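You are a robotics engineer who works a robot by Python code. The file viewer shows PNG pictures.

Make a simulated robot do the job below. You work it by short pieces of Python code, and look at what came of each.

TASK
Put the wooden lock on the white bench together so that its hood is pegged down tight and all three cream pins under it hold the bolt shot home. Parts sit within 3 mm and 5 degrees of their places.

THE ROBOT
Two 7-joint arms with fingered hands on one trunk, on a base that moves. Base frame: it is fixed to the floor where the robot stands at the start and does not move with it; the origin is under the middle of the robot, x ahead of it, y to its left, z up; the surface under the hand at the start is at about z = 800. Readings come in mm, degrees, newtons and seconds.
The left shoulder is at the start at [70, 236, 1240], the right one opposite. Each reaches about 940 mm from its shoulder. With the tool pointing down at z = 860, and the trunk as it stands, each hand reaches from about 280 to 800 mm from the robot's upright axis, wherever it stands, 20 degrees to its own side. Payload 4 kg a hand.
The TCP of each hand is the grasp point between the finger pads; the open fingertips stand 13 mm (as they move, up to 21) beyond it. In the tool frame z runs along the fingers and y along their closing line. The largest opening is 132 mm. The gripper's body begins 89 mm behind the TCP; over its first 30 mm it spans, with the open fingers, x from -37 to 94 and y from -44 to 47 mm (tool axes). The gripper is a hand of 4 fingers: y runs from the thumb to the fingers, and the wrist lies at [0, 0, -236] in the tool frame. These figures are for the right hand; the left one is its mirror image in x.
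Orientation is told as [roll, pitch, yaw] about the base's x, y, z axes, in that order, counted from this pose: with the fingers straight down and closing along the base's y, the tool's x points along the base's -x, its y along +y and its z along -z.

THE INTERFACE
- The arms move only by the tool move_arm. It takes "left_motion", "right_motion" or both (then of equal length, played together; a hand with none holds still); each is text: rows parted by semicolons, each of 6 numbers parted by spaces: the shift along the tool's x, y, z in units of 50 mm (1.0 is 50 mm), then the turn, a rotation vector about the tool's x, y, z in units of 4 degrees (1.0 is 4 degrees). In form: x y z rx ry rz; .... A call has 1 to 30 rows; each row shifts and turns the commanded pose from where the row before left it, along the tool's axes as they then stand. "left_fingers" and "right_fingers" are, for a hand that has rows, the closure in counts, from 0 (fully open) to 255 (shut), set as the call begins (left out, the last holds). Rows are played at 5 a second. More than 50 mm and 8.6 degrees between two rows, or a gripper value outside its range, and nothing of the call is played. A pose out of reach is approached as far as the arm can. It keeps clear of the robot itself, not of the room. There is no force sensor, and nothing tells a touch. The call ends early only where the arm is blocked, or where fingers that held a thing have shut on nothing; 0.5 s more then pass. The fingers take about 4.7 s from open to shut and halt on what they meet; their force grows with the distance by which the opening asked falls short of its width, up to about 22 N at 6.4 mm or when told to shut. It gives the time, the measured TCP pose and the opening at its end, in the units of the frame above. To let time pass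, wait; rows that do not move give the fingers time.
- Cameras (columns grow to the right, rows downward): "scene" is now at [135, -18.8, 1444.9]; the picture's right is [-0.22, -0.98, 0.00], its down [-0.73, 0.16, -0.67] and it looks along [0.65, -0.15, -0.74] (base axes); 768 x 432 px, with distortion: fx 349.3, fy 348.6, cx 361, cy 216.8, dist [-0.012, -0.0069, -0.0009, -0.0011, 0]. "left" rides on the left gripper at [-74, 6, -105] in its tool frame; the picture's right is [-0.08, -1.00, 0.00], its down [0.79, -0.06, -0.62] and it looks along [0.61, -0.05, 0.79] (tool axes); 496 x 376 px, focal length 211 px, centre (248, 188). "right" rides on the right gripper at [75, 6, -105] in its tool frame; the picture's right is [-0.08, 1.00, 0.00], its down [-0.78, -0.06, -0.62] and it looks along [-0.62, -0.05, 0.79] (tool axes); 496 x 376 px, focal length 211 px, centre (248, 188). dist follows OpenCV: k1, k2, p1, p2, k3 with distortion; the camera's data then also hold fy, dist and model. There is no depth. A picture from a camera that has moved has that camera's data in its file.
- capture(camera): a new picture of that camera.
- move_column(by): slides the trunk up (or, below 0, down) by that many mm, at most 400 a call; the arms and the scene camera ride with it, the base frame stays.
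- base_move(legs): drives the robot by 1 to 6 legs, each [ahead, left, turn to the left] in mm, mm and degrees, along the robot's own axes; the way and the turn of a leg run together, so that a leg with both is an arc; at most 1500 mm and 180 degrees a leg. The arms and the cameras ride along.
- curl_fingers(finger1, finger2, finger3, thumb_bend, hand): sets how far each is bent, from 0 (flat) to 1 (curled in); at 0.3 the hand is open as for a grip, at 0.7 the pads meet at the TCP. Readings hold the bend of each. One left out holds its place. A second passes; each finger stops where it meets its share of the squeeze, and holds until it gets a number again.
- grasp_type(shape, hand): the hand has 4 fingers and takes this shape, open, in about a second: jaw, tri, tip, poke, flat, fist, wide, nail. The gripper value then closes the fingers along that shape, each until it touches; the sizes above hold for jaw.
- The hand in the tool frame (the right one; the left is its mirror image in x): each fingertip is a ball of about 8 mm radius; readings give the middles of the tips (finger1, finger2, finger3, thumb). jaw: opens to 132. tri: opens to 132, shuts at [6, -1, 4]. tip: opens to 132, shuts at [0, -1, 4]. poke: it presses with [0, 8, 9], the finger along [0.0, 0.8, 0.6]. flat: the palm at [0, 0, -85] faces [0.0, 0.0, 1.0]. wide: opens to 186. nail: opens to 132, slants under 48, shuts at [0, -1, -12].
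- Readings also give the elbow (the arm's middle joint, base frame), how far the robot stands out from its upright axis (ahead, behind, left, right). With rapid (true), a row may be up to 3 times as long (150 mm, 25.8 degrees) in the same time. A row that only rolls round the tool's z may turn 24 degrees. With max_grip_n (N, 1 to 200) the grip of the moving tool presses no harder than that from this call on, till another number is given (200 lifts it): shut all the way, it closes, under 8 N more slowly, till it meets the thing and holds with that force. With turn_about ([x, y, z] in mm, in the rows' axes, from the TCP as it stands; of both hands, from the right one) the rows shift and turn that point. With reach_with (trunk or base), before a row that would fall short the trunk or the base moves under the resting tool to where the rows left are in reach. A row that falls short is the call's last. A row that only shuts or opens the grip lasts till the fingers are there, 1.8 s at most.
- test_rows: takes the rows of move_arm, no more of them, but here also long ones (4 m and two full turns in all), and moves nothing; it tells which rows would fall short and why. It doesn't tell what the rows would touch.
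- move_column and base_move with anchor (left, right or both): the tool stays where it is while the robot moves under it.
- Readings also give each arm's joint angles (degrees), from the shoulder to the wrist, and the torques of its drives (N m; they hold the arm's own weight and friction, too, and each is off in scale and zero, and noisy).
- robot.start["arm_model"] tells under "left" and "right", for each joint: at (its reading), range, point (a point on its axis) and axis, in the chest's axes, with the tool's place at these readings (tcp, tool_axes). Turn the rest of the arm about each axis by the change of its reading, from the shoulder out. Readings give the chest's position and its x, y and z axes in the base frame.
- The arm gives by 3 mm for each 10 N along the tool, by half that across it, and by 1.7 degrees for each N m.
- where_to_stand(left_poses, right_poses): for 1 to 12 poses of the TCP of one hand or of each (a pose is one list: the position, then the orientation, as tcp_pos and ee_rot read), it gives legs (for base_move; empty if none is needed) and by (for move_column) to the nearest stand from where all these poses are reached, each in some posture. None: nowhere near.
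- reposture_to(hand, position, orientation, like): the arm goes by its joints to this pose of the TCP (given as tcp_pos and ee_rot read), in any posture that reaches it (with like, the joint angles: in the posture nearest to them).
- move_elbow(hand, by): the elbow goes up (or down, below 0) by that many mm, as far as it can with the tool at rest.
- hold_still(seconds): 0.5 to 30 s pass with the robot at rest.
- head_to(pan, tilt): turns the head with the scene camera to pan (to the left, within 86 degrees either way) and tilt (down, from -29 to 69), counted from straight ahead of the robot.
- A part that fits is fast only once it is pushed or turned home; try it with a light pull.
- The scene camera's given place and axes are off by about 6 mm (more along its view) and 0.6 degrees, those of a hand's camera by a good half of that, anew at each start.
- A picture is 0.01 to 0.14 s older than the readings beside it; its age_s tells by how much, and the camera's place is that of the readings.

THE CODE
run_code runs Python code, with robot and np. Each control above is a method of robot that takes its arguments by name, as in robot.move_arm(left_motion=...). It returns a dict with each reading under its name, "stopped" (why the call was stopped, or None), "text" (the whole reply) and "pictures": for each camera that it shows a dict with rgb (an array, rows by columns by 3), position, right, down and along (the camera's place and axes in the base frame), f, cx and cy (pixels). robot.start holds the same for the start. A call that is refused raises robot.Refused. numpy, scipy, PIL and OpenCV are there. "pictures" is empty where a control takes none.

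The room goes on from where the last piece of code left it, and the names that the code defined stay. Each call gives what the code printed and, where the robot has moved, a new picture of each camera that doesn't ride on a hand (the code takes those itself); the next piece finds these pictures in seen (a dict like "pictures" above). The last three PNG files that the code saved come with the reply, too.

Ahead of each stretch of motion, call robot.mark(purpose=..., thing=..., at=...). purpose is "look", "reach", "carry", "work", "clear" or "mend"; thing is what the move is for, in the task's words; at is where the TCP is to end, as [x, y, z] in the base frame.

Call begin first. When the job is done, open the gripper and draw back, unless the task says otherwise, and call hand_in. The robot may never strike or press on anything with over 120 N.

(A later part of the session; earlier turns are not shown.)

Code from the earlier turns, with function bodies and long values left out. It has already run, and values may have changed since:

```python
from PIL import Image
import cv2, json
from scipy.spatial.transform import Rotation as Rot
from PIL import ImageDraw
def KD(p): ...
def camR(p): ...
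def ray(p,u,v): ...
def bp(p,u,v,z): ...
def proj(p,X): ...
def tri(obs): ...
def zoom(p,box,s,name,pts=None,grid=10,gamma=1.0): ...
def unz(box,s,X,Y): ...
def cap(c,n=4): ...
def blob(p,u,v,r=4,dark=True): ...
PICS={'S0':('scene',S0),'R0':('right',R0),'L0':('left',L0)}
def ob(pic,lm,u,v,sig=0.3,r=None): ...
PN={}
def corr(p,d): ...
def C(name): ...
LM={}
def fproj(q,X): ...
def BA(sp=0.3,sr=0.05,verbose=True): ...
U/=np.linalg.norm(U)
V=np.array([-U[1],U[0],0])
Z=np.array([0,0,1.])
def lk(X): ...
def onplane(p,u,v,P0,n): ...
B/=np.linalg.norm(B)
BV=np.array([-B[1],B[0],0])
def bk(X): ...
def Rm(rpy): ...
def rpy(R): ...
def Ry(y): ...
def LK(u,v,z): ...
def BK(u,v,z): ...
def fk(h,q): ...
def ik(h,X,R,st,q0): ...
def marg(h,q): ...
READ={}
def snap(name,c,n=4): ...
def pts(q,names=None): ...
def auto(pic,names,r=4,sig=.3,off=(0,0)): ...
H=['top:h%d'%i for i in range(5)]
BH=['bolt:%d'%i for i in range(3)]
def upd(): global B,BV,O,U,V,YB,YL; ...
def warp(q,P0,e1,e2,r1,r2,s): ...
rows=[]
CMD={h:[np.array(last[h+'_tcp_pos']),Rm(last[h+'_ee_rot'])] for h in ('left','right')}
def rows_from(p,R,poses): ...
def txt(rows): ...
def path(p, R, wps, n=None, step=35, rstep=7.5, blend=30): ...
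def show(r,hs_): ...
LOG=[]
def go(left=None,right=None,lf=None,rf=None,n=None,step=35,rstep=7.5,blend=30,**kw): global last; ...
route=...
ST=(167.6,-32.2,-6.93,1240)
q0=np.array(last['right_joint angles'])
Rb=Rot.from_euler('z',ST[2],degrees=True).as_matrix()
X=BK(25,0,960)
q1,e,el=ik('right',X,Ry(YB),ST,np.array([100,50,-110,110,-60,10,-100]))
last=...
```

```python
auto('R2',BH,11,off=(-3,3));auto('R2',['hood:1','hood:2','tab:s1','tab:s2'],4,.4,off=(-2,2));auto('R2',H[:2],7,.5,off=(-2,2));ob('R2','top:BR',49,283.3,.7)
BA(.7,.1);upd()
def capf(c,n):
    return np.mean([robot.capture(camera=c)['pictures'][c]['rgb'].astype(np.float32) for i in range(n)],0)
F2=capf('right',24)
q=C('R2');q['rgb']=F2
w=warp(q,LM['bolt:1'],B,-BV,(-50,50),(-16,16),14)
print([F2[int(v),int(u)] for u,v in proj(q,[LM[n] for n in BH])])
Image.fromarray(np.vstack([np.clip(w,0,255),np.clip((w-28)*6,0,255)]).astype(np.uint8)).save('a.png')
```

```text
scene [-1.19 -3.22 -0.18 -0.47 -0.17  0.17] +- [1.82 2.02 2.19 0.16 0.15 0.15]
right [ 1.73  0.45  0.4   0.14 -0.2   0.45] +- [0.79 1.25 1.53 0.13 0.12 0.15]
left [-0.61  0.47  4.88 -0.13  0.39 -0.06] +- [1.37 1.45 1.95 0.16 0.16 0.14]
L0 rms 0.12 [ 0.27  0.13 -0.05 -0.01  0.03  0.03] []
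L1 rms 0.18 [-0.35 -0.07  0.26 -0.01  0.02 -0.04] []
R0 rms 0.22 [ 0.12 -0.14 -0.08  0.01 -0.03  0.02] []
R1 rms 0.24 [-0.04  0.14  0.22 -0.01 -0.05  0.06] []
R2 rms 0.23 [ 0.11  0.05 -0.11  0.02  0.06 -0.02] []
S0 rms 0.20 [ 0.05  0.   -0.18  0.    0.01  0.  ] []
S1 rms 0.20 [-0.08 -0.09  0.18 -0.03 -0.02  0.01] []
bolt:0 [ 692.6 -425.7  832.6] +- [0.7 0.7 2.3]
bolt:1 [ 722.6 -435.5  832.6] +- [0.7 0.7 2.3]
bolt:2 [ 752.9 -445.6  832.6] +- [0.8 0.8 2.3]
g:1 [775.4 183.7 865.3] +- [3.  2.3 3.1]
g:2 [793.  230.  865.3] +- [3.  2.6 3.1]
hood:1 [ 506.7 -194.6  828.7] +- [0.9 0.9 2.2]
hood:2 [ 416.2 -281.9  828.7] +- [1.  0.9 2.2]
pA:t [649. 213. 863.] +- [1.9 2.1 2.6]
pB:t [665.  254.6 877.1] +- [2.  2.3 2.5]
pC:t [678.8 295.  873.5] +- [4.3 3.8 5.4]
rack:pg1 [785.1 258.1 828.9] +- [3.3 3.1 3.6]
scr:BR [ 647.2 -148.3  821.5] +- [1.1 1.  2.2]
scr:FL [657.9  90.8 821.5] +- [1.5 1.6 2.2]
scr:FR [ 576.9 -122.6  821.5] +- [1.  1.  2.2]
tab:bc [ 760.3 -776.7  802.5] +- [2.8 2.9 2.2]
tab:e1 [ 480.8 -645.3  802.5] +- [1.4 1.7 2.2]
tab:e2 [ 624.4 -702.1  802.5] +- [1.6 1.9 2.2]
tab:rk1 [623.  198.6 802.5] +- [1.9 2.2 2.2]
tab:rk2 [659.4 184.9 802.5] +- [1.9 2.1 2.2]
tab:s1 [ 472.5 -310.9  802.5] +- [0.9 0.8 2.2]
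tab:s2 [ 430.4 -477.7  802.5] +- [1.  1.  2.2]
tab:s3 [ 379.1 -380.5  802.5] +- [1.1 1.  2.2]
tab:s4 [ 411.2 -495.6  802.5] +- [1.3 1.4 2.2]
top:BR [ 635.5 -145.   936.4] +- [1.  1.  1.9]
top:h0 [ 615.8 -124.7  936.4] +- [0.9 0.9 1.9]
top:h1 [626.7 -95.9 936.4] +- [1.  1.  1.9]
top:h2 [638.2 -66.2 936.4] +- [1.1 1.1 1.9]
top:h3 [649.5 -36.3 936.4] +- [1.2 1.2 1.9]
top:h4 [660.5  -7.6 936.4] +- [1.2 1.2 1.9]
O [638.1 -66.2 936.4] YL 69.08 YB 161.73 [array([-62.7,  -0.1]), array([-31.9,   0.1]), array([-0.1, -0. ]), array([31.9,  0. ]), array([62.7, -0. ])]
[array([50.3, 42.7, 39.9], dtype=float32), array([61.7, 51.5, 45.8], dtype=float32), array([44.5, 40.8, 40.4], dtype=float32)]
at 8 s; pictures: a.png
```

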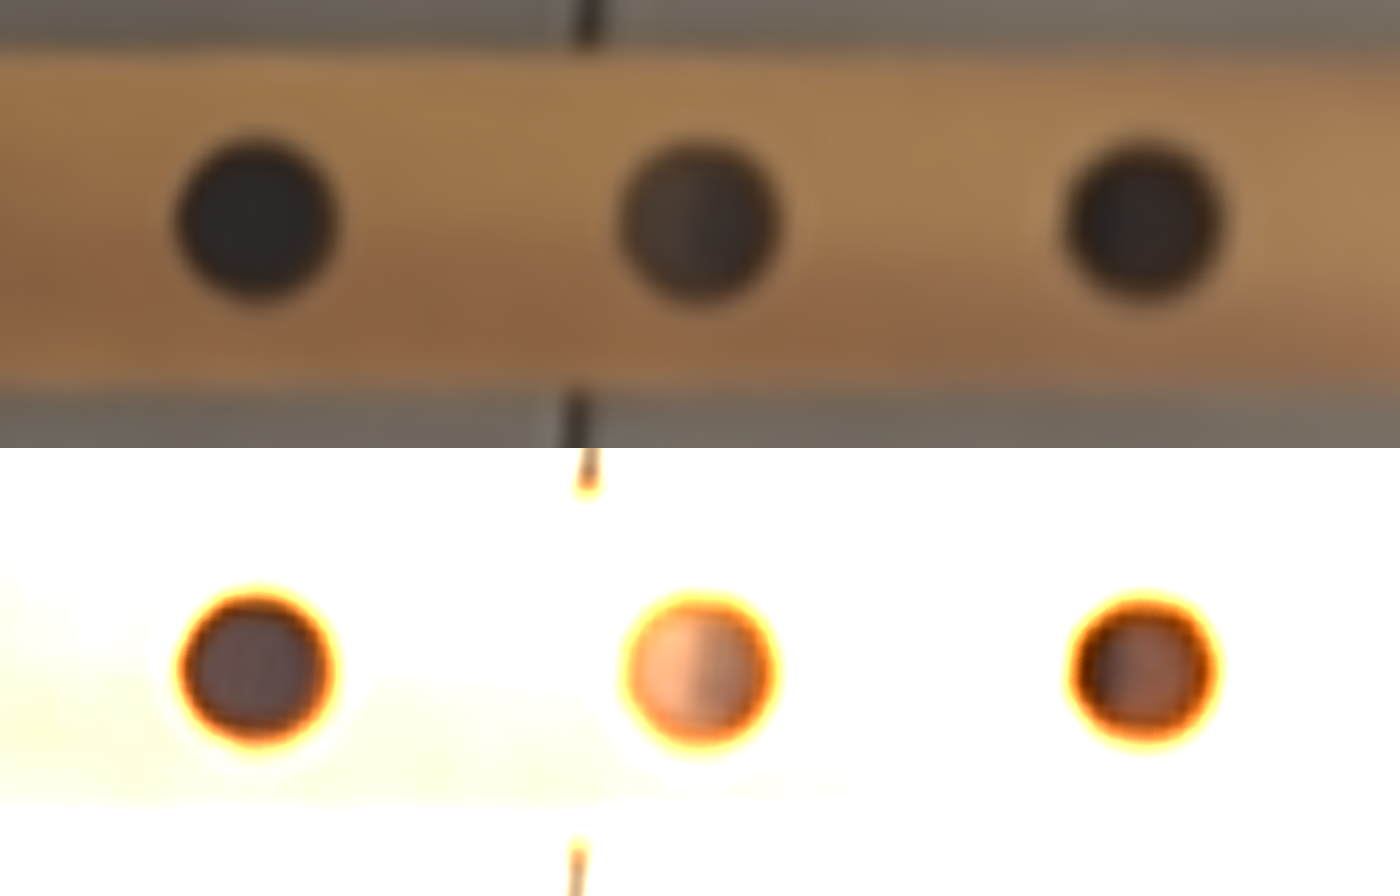

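```python
go(right=[(BK(10,0,875),Ry(YB))],rf=110)
R3=snap('R3','right',8);F3=capf('right',24)
auto('R3',BH,14)
BA(.7,.1,False);upd();print([LM[n] for n in BH])
q=C('R3');zoom(q,(0,0,496,376),3,'b.png',pts(q),grid=20);q['rgb']=F3
w=warp(q,LM['bolt:1'],B,-BV,(-50,50),(-16,16),14)
print(bk(q['position']),[F3[int(v),int(u)] for u,v in proj(q,[LM[n] for n in BH])])
Image.fromarray(np.vstack([np.clip(w,0,255),np.clip((w-28)*5,0,255)]).astype(np.uint8)).save('a.png')
```

```text
t 9.9 stopped None chest [172.2, -32.2, 1240.5]
right tcp [712.1, -431.9, 873.9] [0.1, -0.1, 161.9] cmd [ 713.1 -432.4  875. ] [  0.    0.  161.7] gap 81.0 q [104.5, 41.3, -124.9, 83.5, -66.1, 13.4, -127.0]
scene [-1.63 -3.27 -1.13 -0.51 -0.18  0.17] +- [1.81 2.02 2.13 0.16 0.15 0.15]
right [ 1.81  0.59  0.24  0.17 -0.19  0.44] +- [0.75 1.24 1.51 0.13 0.12 0.15]
left [-1.31  0.39  4.82 -0.15  0.37 -0.08] +- [1.34 1.45 1.95 0.16 0.16 0.14]
O [638.3 -65.5 935.6] YL 69.10 YB 161.72 [array([-62.8,  -0.1]), array([-31.9,   0.1]), array([-0.1, -0. ]), array([32.,  0.]), array([62.8, -0. ])]
[array([ 693.1, -425.9,  831.1]), array([ 723.2, -435.8,  831.1]), array([ 753.5, -445.9,  831.1])]
[-61.9   5.2 979.2] [array([45.6, 40.6, 39.6], dtype=float32), array([56.6, 49.4, 45.8], dtype=float32), array([43.9, 40.6, 39.9], dtype=float32)]
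at 10 s; pictures: scene, b.png, a.png
```

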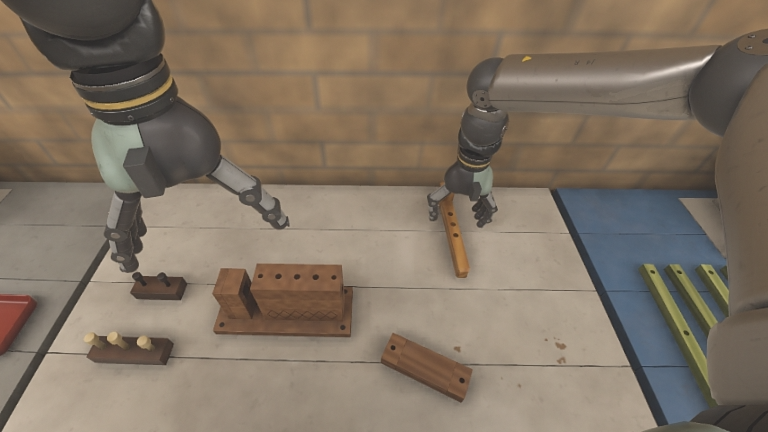

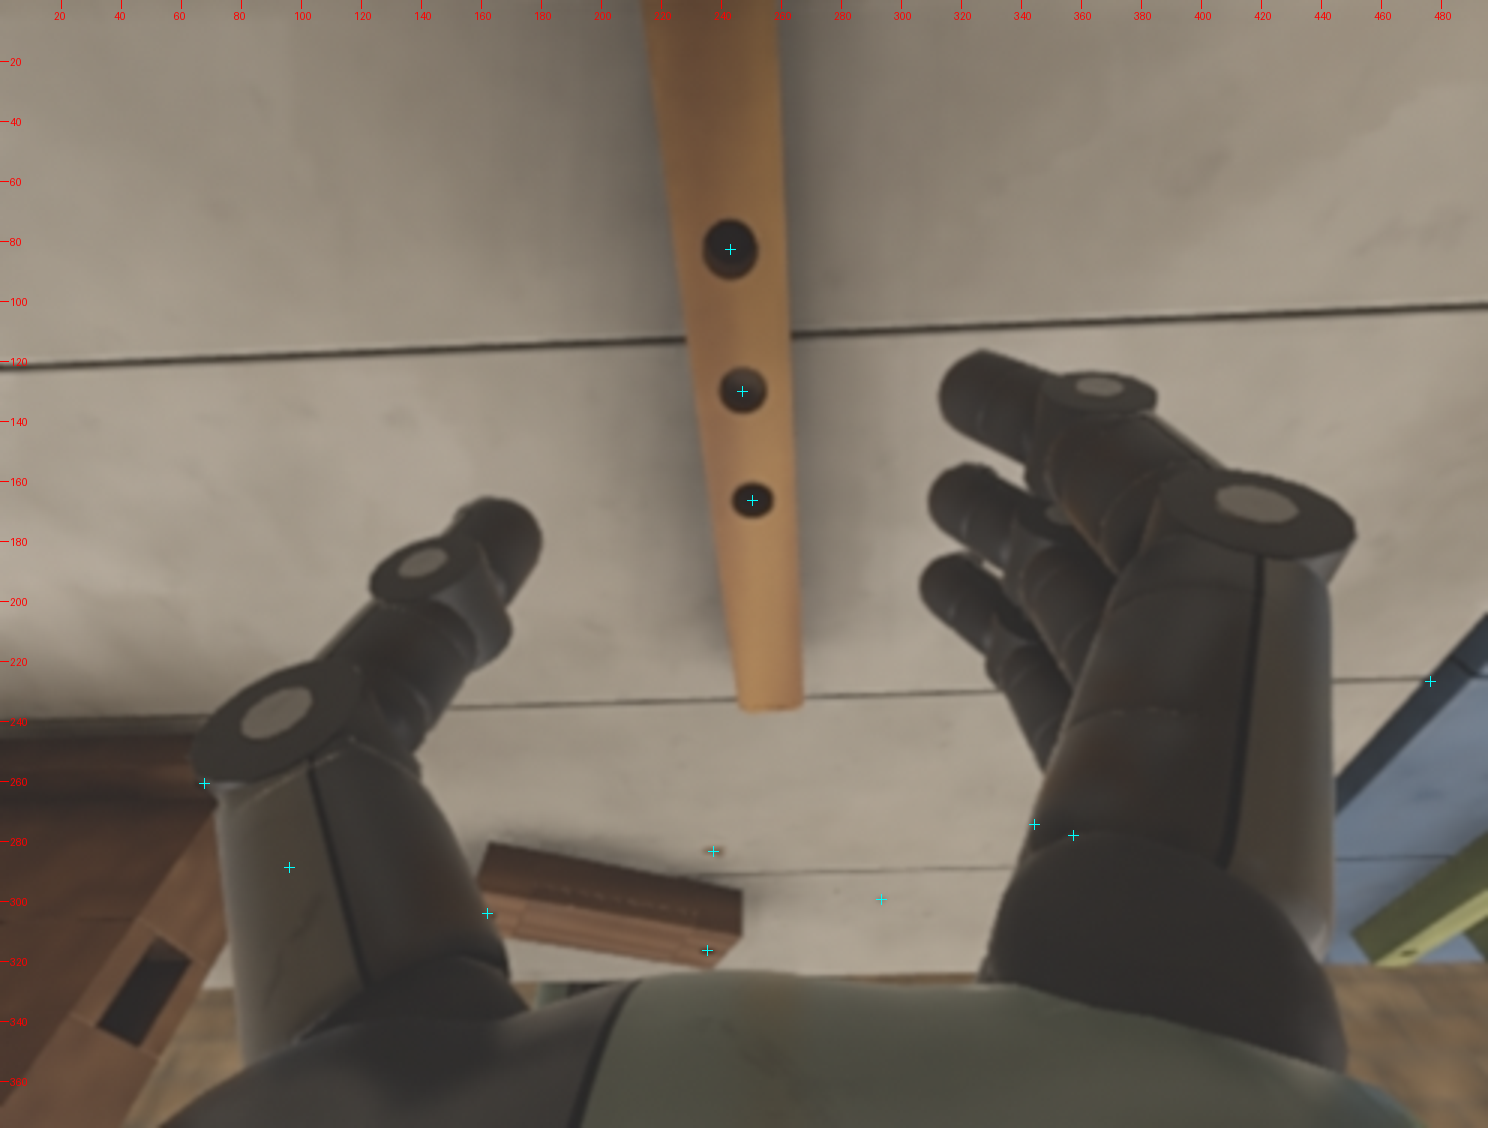

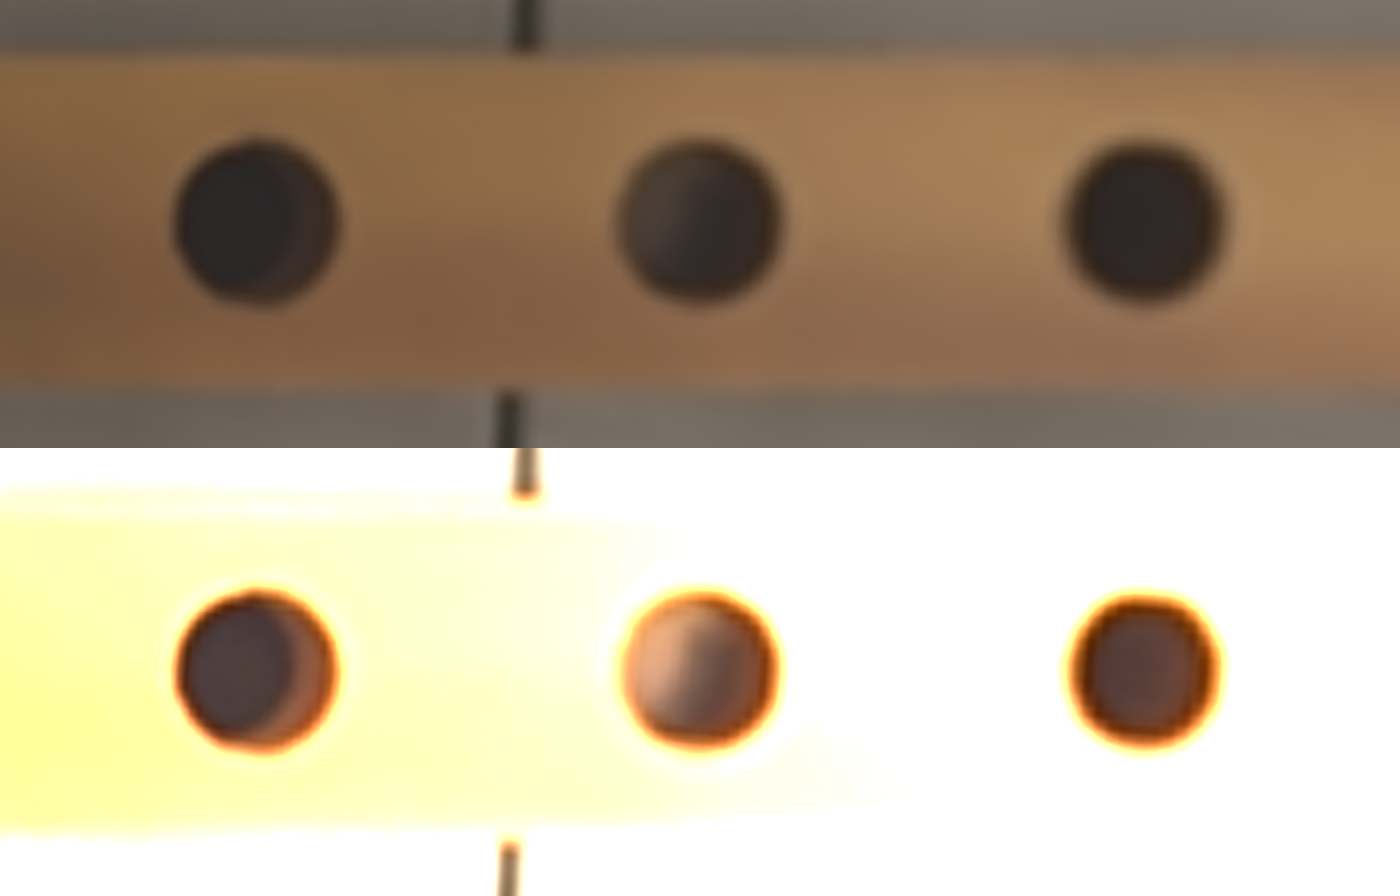

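```python
print(last['right_fingertips'],last['right_bend'],LM['tab:s1'])
q=C('R3')
for uv in [(52,311.7),(63,320.7),(44,348.5),(31.3,340.7)]: print('chan',lk(onplane(q,*uv,LK(-75,0,900),U)))
print('tip',bk(bp(q,244,232,831.1)),bk(bp(q,267,232,831.1)),bk(bp(q,256,236.3,831.1)))
route=[(BK(-45,0,824),Ry(YB)),(BK(-45,0,895),Ry(YB)),(LK(-265,0,895),Ry(YL)),(LK(-110,0,895),Ry(YL)),(LK(-220,0,1000),Ry(YL)),(np.array([463,-240,900.]),Ry(44)),(np.array([463,-240,822.]),Ry(44)),(np.array([463,-240,990.]),Ry(44)),(LK(0,0,990),Ry(YL)),(LK(0,0,950),Ry(YL))]
print(robot.test_rows(right_motion=txt(rows_from(*CMD['right'],route)))['text'])
zoom(q,(0,280,100,376),10,'a.png',gamma=.7)
```

```text
[[23.0, 46.8, 4.6], [0.3, 47.5, 5.3], [-22.7, 47.9, 4.9], [0.2, -52.3, 4.0]] [0.47, 0.47, 0.47, 0.44] [ 472.3 -310.8  801.2]
chan [-75.  -11.6 872. ]
chan [-75.   12.3 873.1]
chan [-75.    9.7 902.4]
chan [-75.  -13.  901.4]
tip [113.4 -13.1 831.1] [115.6  11.4 831.1] [121.7  -0.7 831.1]
right hand would fall short: row 8, 9, 10 (row 8: joint 4, 5 at its end (1 is at the shoulder); short by 84.0 mm and 0.0 degrees; the last pose is in reach with the trunk moved by 50.0 mm; with reach_with the robot looks for a place from which the rows are in reach)
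right fingertips at the last pose, as now bent (base frame): [[586.0, -70.0, 945.0], [594.0, -49.0, 945.0], [602.0, -27.0, 945.0], [687.0, -84.0, 946.0]]
at 10 s; pictures: scene, a.png
```

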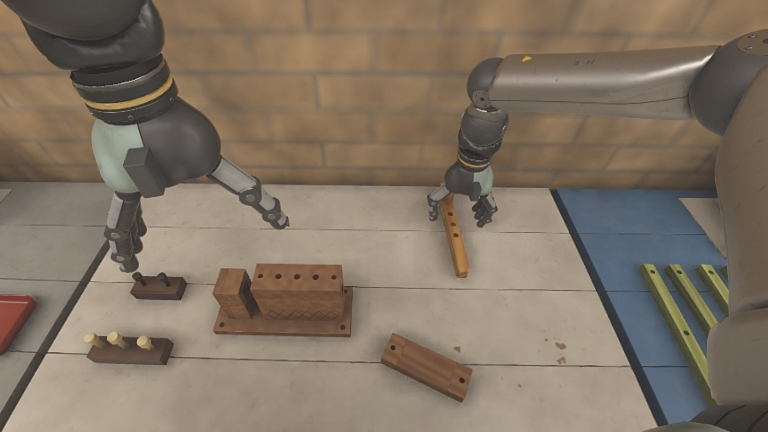

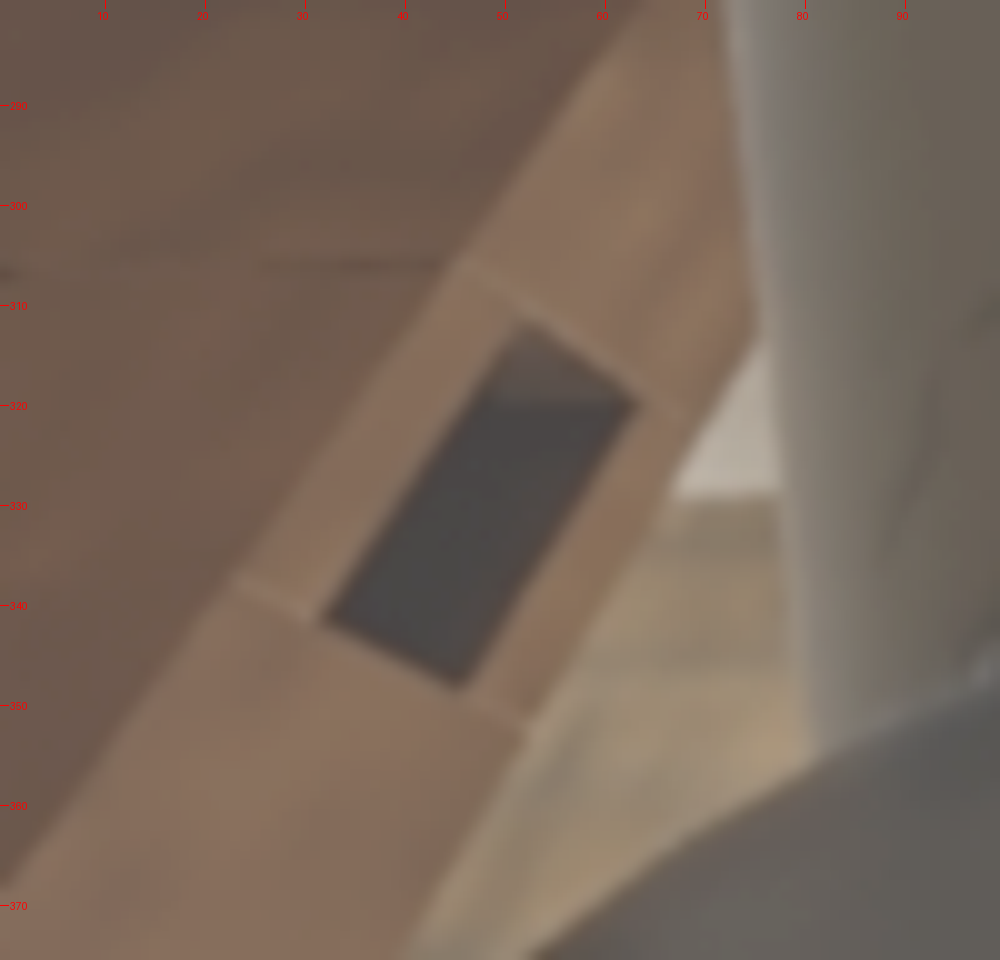

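```python
def camtool(ns):
  for n in ns:
    h=PICS[n][0];p=PICS[n][1];rd=READ.get(n,robot.start);R=Rm(rd[h+'_ee_rot'])
    with np.printoptions(precision=2): print(n,R.T@(p['position']-rd[h+'_tcp_pos']),Rot.from_matrix(R.T@camR(p)).as_euler('zyx',degrees=True),PN.get(n))
camtool(['R0','R1','R2','R3','L0','L1'])
print(robot.capture(camera='right')['text'])
```

```text
R0 [  76.19    6.79 -106.16] [ 95.71 -37.95   3.5 ] [ 0.14 -0.24 -0.05  0.02 -0.03  0.02]
R1 [  73.95    8.29 -105.81] [ 95.75 -37.94   3.65] [-0.09  0.13  0.37 -0.02 -0.06  0.05]
R2 [  73.06    3.87 -105.69] [ 95.88 -37.91   3.67] [ 0.1  -0.51 -0.23  0.07  0.06 -0.02]
R3 [  74.74    4.1  -104.72] [ 95.82 -37.92   3.65] [ 0.05  0.75 -0.07 -0.04  0.   -0.  ]
L0 [ -75.84    7.1  -104.37] [-95.65  37.88   3.54] [ 0.22  0.16 -0.01 -0.02  0.03  0.03]
L1 [ -75.52    5.74 -104.55] [-95.61  37.99   3.48] [-0.38 -0.11  0.22 -0.    0.02 -0.05]
taken
at 10 s; pictures: none, as the robot has not moved
```

```python
q=C('R3');R=Rm(last['right_ee_rot']);T=np.array(last['right_fingertips'])@R.T+last['right_tcp_pos']
print([bk(t) for t in T])
zoom(q,(120,100,380,230),6,'a.png',proj(q,T),gamma=.6)
for uv in [(329,132),(322,166.5),(318,195),(165,179.5)]: print(bk(bp(q,*uv,869)))
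```

```text
[array([-11.4,  46.5, 869.3]), array([ 11.3,  47.3, 868.7]), array([ 34.3,  47.7, 869.1]), array([ 11.7, -52.5, 869.8])]
[-10.8  46.2 869. ]
[ 11.6  45.4 869. ]
[ 34.7  45.7 869. ]
[ 12.9 -54.2 869. ]
at 10 s; pictures: a.png
```

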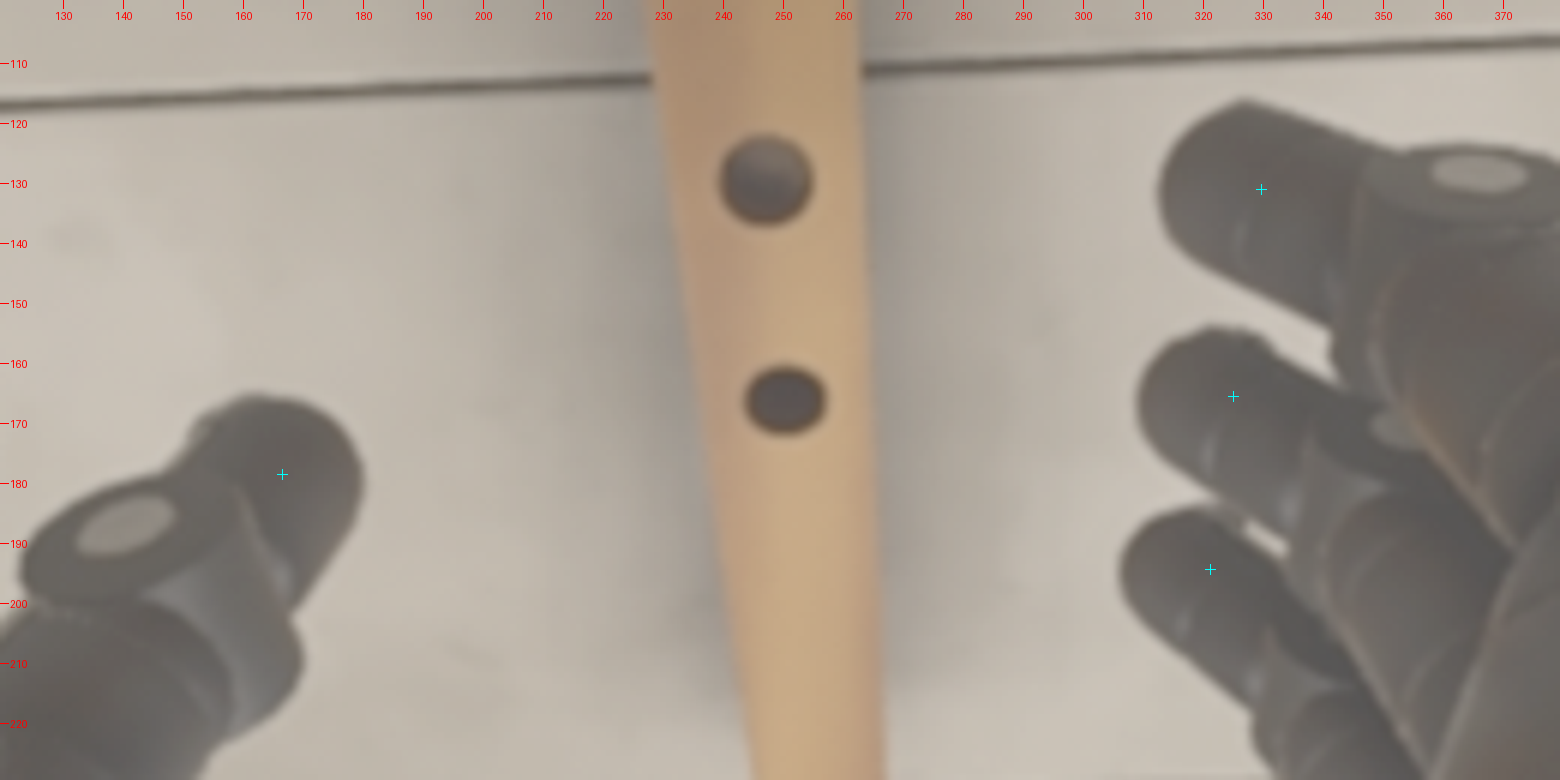

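```python
def hold(h,f,n=1,**kw):
    global last
    last=robot.move_arm(**{h+'_motion':'; '.join(['0 0 0 0 0 0']*n),h+'_fingers':int(f)},**kw);show(last,[h]);print(last[h+'_fingertips'])
go(right=[(BK(-47,2,840),Ry(YB)),(BK(-47,2,823),Ry(YB))],rf=175,step=22,blend=12)
hold('right',255)
R4=snap('R4','right',6);zoom(R4,(0,0,496,376),3,'a.png',pts(R4,BH),grid=20)
```

```text
t 11.5 stopped None chest [172.4, -32.4, 1239.8]
right tcp [767.5, -451.7, 821.9] [0.1, -0.1, 161.9] cmd [ 767.2 -452.5  823. ] [  0.    0.  161.7] gap 39.0 q [94.3, 31.7, -124.5, 60.2, -63.0, 18.6, -136.8]
t 13.3 stopped None chest [172.5, -32.3, 1239.8]
right tcp [767.6, -451.6, 821.6] [0.1, -0.1, 161.9] cmd [ 767.2 -452.5  823. ] [  0.    0.  161.7] gap 18.6 q [94.3, 31.8, -124.5, 60.3, -62.9, 18.5, -136.8]
[[23.3, 16.9, 5.2], [0.2, 17.7, 4.9], [-22.5, 16.5, 4.9], [0.4, -18.5, 3.4]]
at 13 s; pictures: scene, a.png
```

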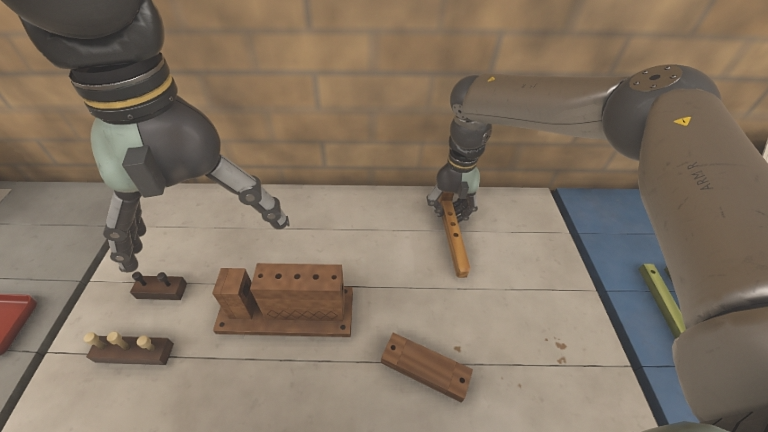

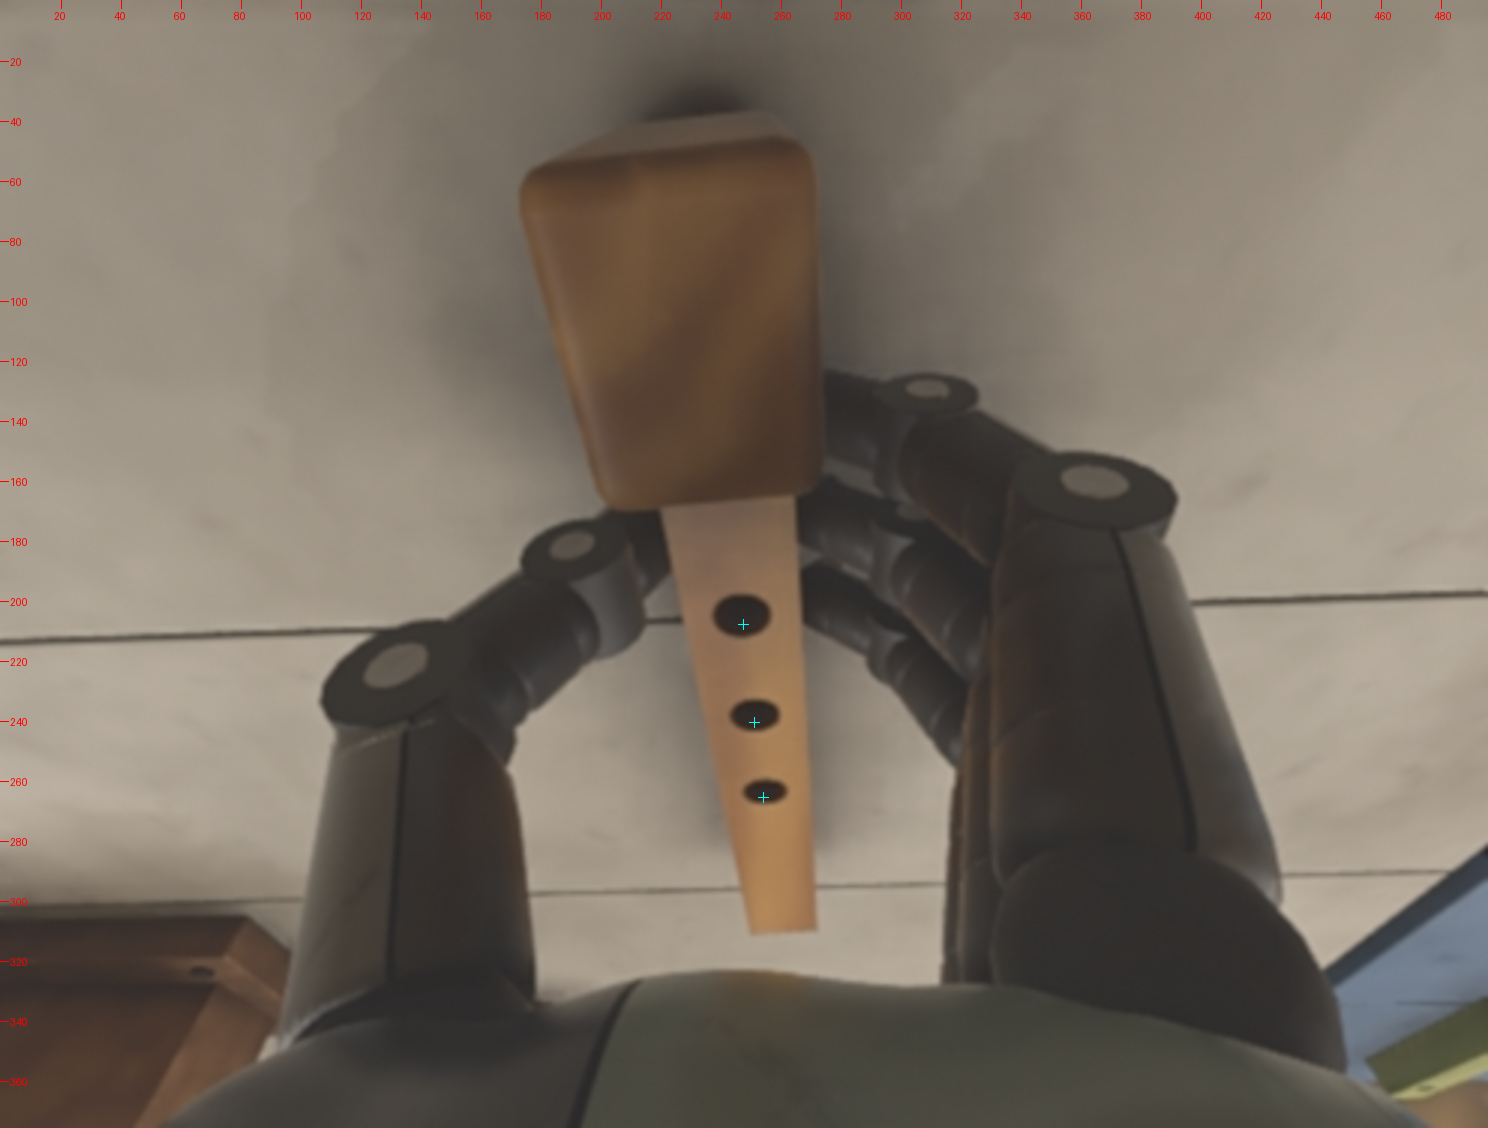

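```python
S4=snap('S4','scene',2)
for n in BH: 
    uv=proj(C('S1'),LM[n])[0];print(np.round(np.array(blob(S4,*uv,3))-blob(C('S1'),*uv,3),2).tolist(),proj(S4,LM[n])[0]-uv)
h4=[blob(R4,*proj(R4,LM[n])[0],12) for n in BH];print([bk(bp(R4,*uv,831.1)) for uv in h4]);camtool(['R4'])
robot.mark(purpose='carry',thing='bolt',at=[float(v) for v in LK(-112,1,894)])
go(right=[(BK(-42,2,875),Ry(YB)),(LK(-285,-10,896),Ry(YL+3)),(LK(-259,1,894.3),Ry(YL))],step=28,rstep=7)
R5=snap('R5','right',8);S5=snap('S5','scene',2);L5=snap('L5','left',4)
h5=[blob(R5,*uv,12) for uv in h4];print(np.array(h4),np.array(h5));camtool(['R5','L5'])
zoom(R5,(150,180,370,340),7,'a.png',pts(R5,H+['scr:FR','scr:BR']));zoom(S5,(300,250,490,350),8,'b.png',pts(S5,H));zoom(L5,(300,0,496,150),7,'c.png',pts(L5,H))
```

```text
[-0.13, -0.23] [-0.1  0. ]
[-0.47, -0.14] [-0.1  0. ]
[-0.64, -0.34] [-0.1  0. ]
[array([ 28.8,   0.7, 831.1]), array([ -2.9,   0.3, 831.1]), array([-34.6,  -0. , 831.1])]
R4 [  74.96    5.08 -104.12] [ 95.74 -37.95   3.6 ] None
t 15.0 stopped stopped in row 7 (right hand): the held thing left the tool; the commanded pose is now the measured one chest [171.8, -32.5, 1238.8]
right tcp [697.4, -417.5, 880.8] [0.1, 0.0, 134.6] cmd [ 544.9 -307.   894.3] [ 0.   0.  69.1] gap 3.3 q [100.6, 44.9, -115.0, 87.8, -72.7, 8.0, -99.0]
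time_s: 15.0
left_tcp_pos: [576.3, 11.8, 1163.4]
left_ee_rot: [0.1, 0.1, -6.9]
left_finger_gap: 131.7
left_shape: jaw
left_bend: [0.3, 0.3, 0.3, 0.3]
left_fingertips: [[-22.5, 73.1, 5.0], [-0.3, 73.4, 5.2], [22.6, 74.2, 4.6], [1.1, -75.2, 4.6]]
left_joint angles: [134.8, 27.9, -97.0, 118.2, -83.7, 41.4, -89.8]
left_joint torques: [21.9, -1.04, 6.26, -4.42, 0.22, -0.12, 0.01]
left_elbow: [514.4, 298.1, 1464.3]
right_tcp_pos: [697.4, -417.5, 880.8]
right_ee_rot: [0.1, 0.0, 134.6]
right_finger_gap: 3.3
right_shape: jaw
right_bend: [0.7, 0.68, 0.7, 0.69]
right_fingertips: [[22.7, 9.1, 5.2], [-0.7, 11.5, 5.0], [-22.8, 9.2, 4.6], [0.0, -9.2, 2.7]]
right_joint angles: [100.6, 44.9, -115.0, 87.8, -72.7, 8.0, -99.0]
right_joint torques: [19.15, -2.32, 9.43, -1.02, -0.05, -0.07, -0.24]
right_elbow: [442.3, -528.5, 1275.0]
right joints allow a turn about the tool's z of: [270.0, -80.0]
trunk travel left (down, up): [-719.0, 221.0]
robot x, y, heading: [167.4, -32.6, -7.1]
stands out: [652.0, 288.0, 435.0, 543.0]
chest position: [171.8, -32.5, 1238.8]
chest axes: [[0.9927, -0.1206, -0.0032], [0.1206, 0.9927, 0.0009], [0.003, -0.0013, 1.0]]
head pan, tilt: [-12.6, 47.9]
stopped in row 7 (right hand): the held thing left the tool; the commanded pose is now the measured one
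[[254.5 263.3]
 [251.1 237.9]
 [246.7 204.6]] [[258.1 286.5]
 [242.9 222.1]
 [261.2 201.1]]
R5 [  73.15    5.05 -106.09] [ 95.57 -37.98   3.5 ] None
L5 [ -75.41    4.8  -106.42] [-95.58  37.92   3.62] None
at 15 s; pictures: scene, a.png, b.png, c.png
```

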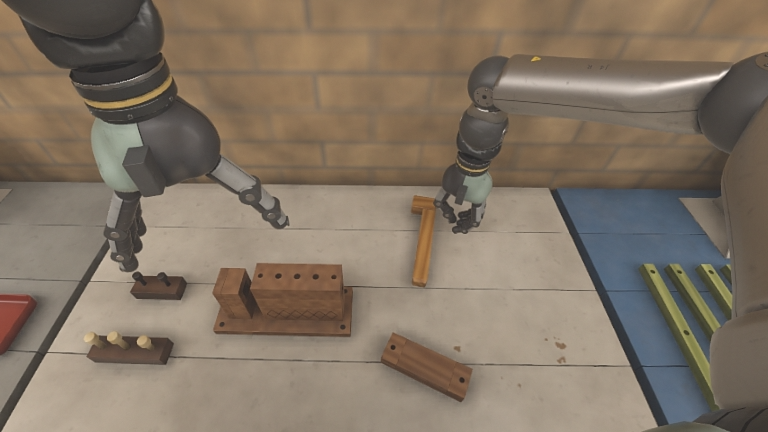

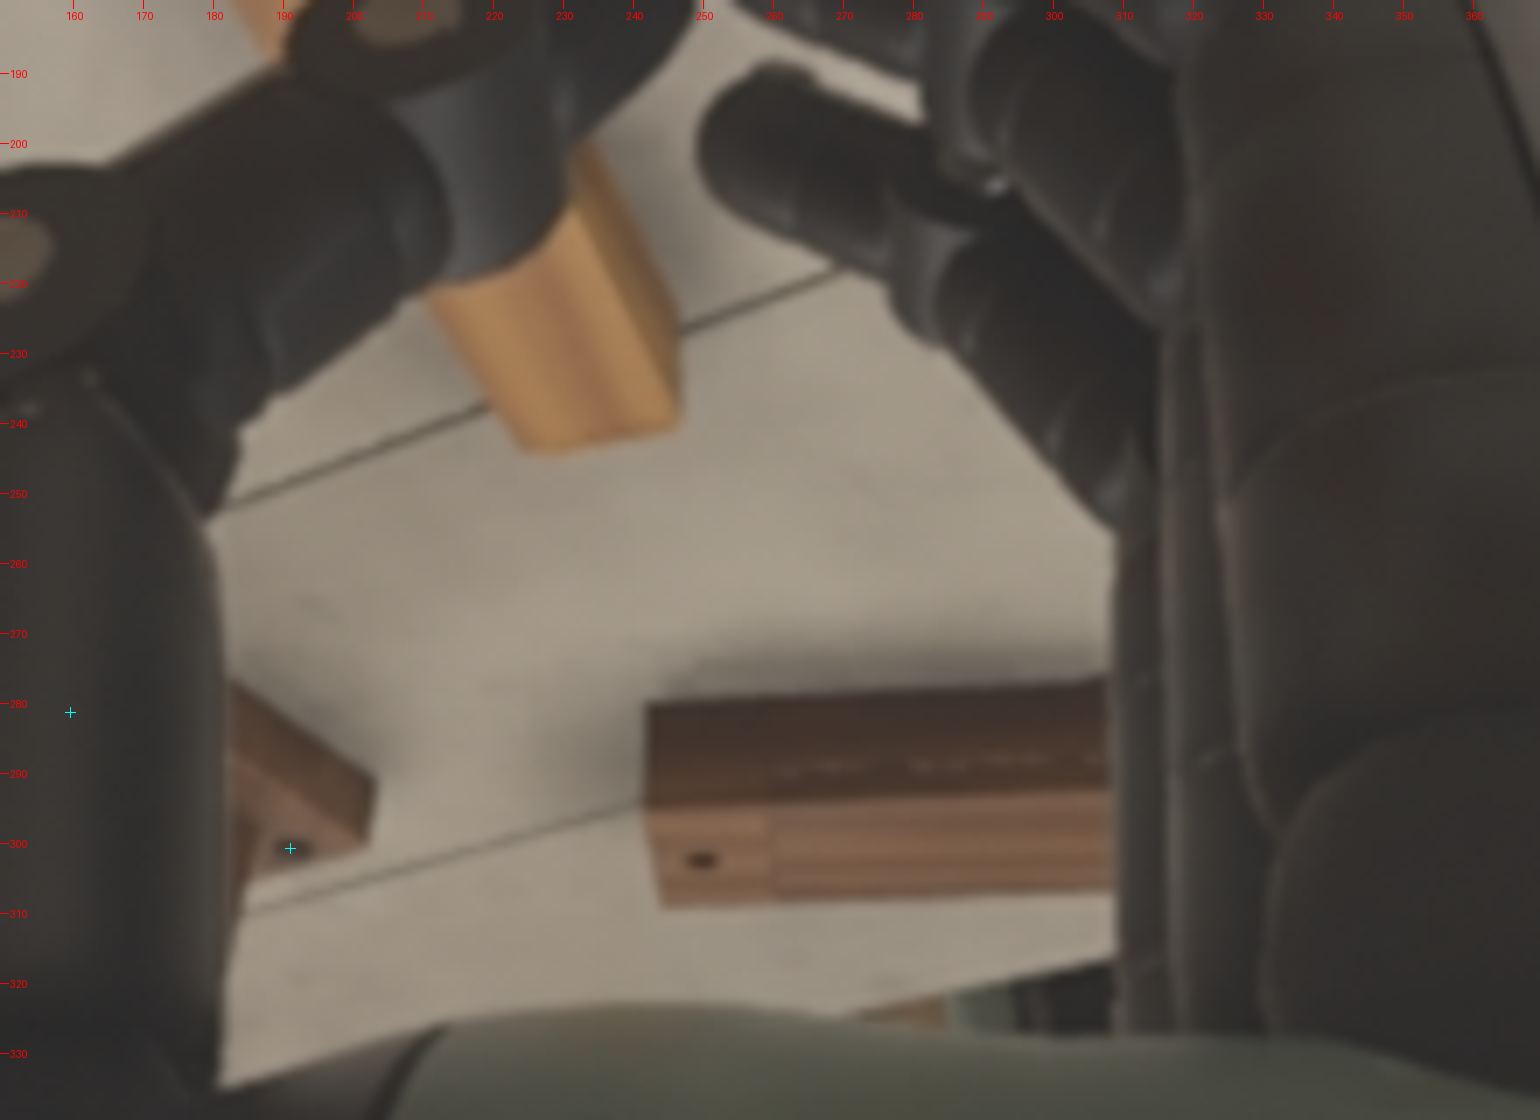

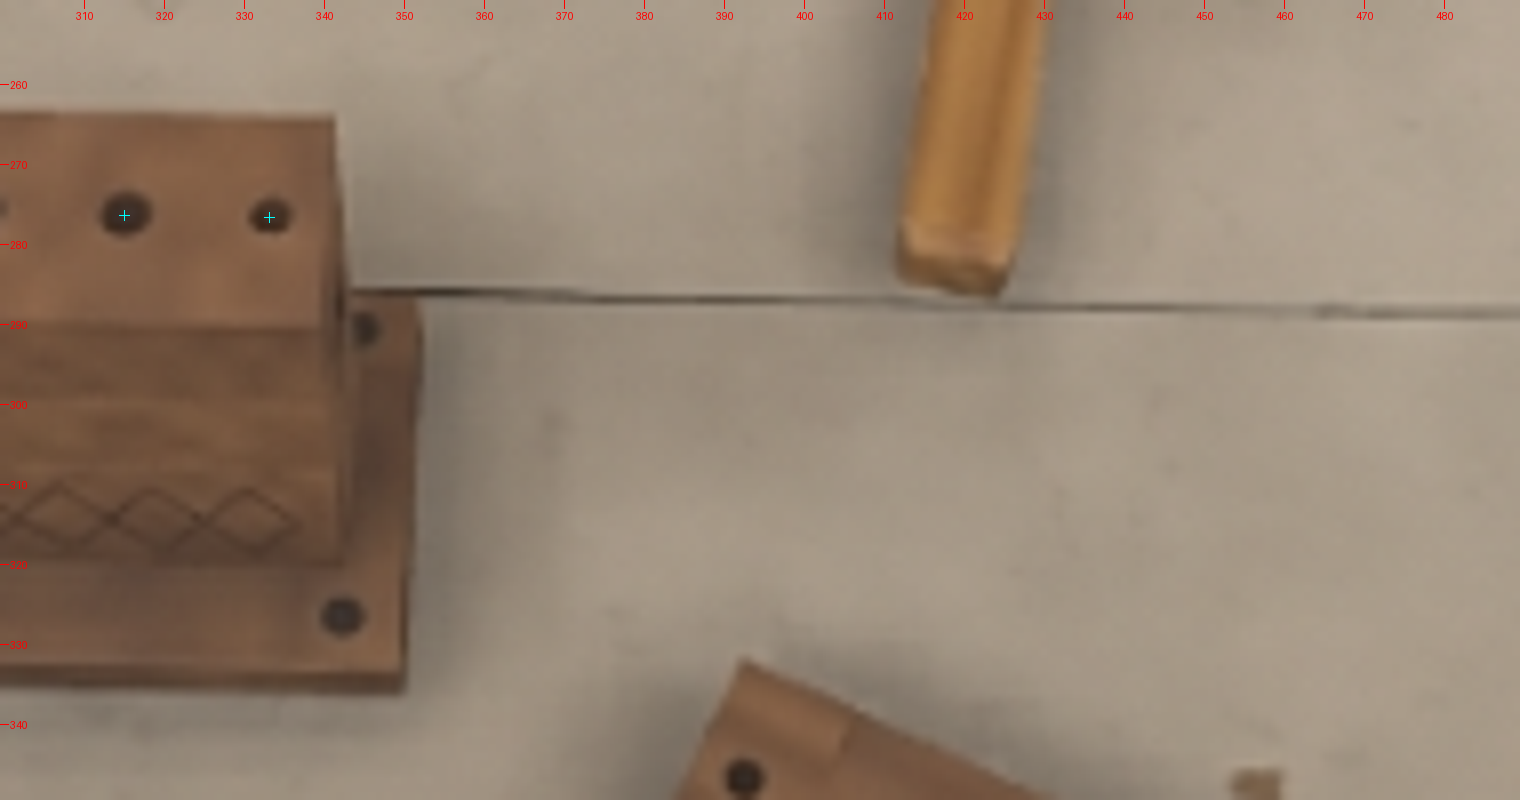

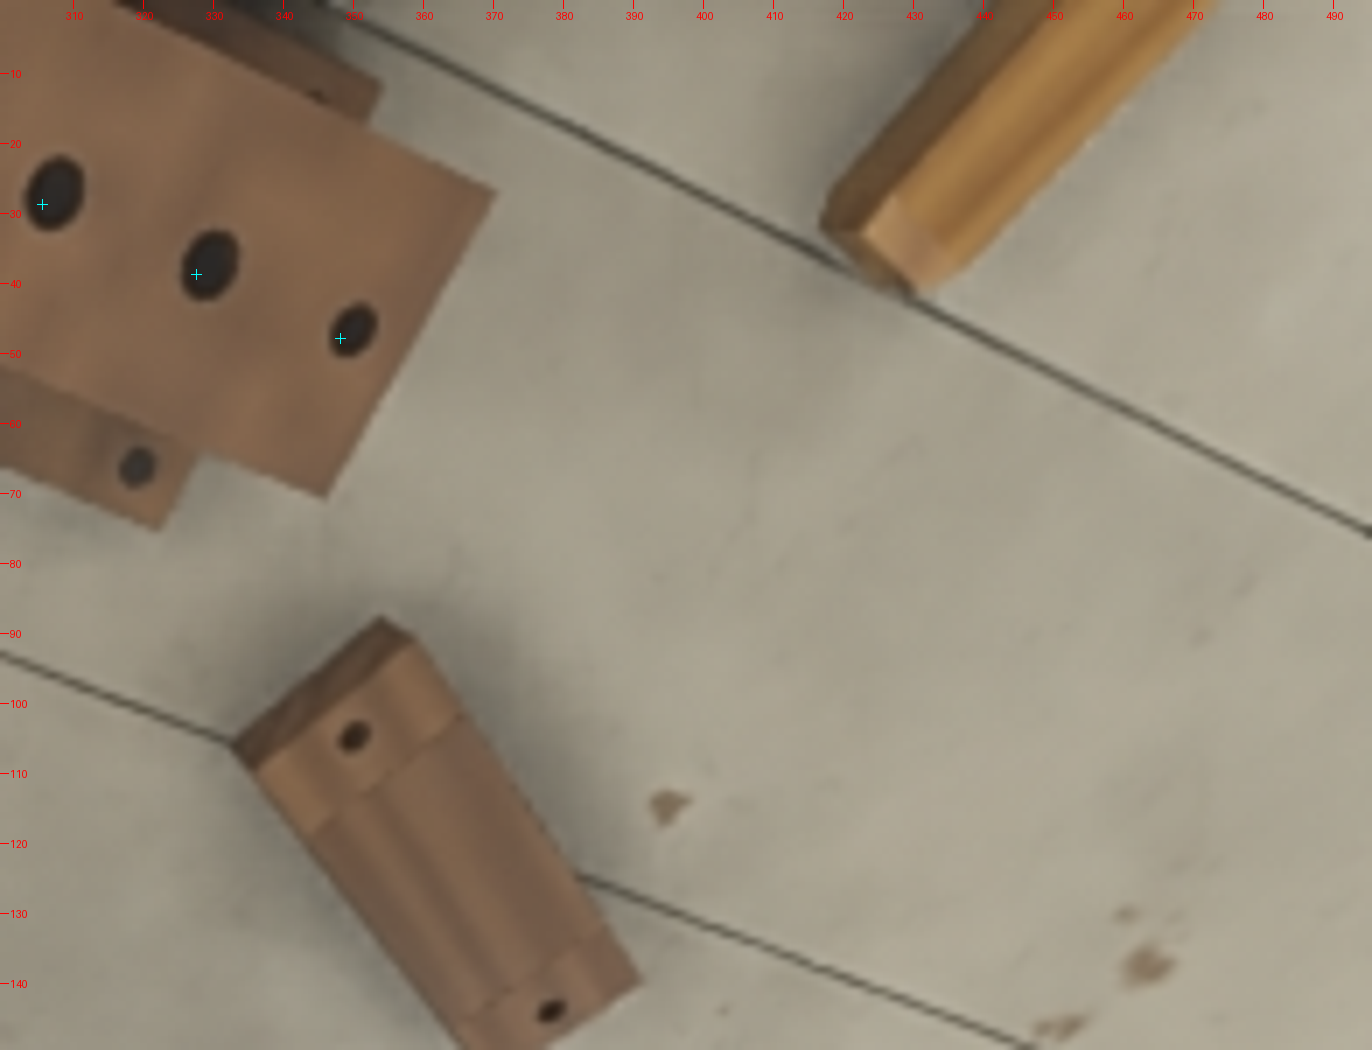

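```python
def resync(h): CMD[h]=[np.array(last[h+'_tcp_pos'],float),Rm(last[h+'_ee_rot'])]
resync('right');resync('left')
def grid(w,r1,r2,s,g=20):
    im=Image.fromarray(np.clip(w,0,255).astype(np.uint8));d=ImageDraw.Draw(im)
    for x in range(int(np.ceil(r1[0]/g)*g),int(r1[1]),g):
        d.text(((x-r1[0])*s+2,0),str(x),fill=(255,0,0))
        for y in range(int(np.ceil(r2[0]/g)*g),int(r2[1]),g):
            X,Y=(x-r1[0])*s,(y-r2[0])*s;d.line([(X-2,Y),(X+2,Y)],fill=(0,255,255));d.line([(X,Y-2),(X,Y+2)],fill=(0,255,255));d.text((0,Y),str(y),fill=(255,0,0))
    return np.array(im)
def wg(q,P0,e1,e2,r1,r2,s,g=20,gain=1): return grid(warp(q,P0,e1,e2,r1,r2,s).astype(float)*gain,r1,r2,s,g)
Image.fromarray(np.hstack([wg(q,LK(0,0,825),-U,V,(160,340),(-340,-30),3.5) for q in (S5,R5)])).save('a.png')
zoom(R5,(0,0,496,376),3,'b.png',grid=20)
zoom(S4,(415,150,495,245),12,'c.png',gamma=.7)
print(bk(R4['position']))
```

```text
[-121.5    7.5  925.8]
at 15 s; pictures: a.png, b.png, c.png
```

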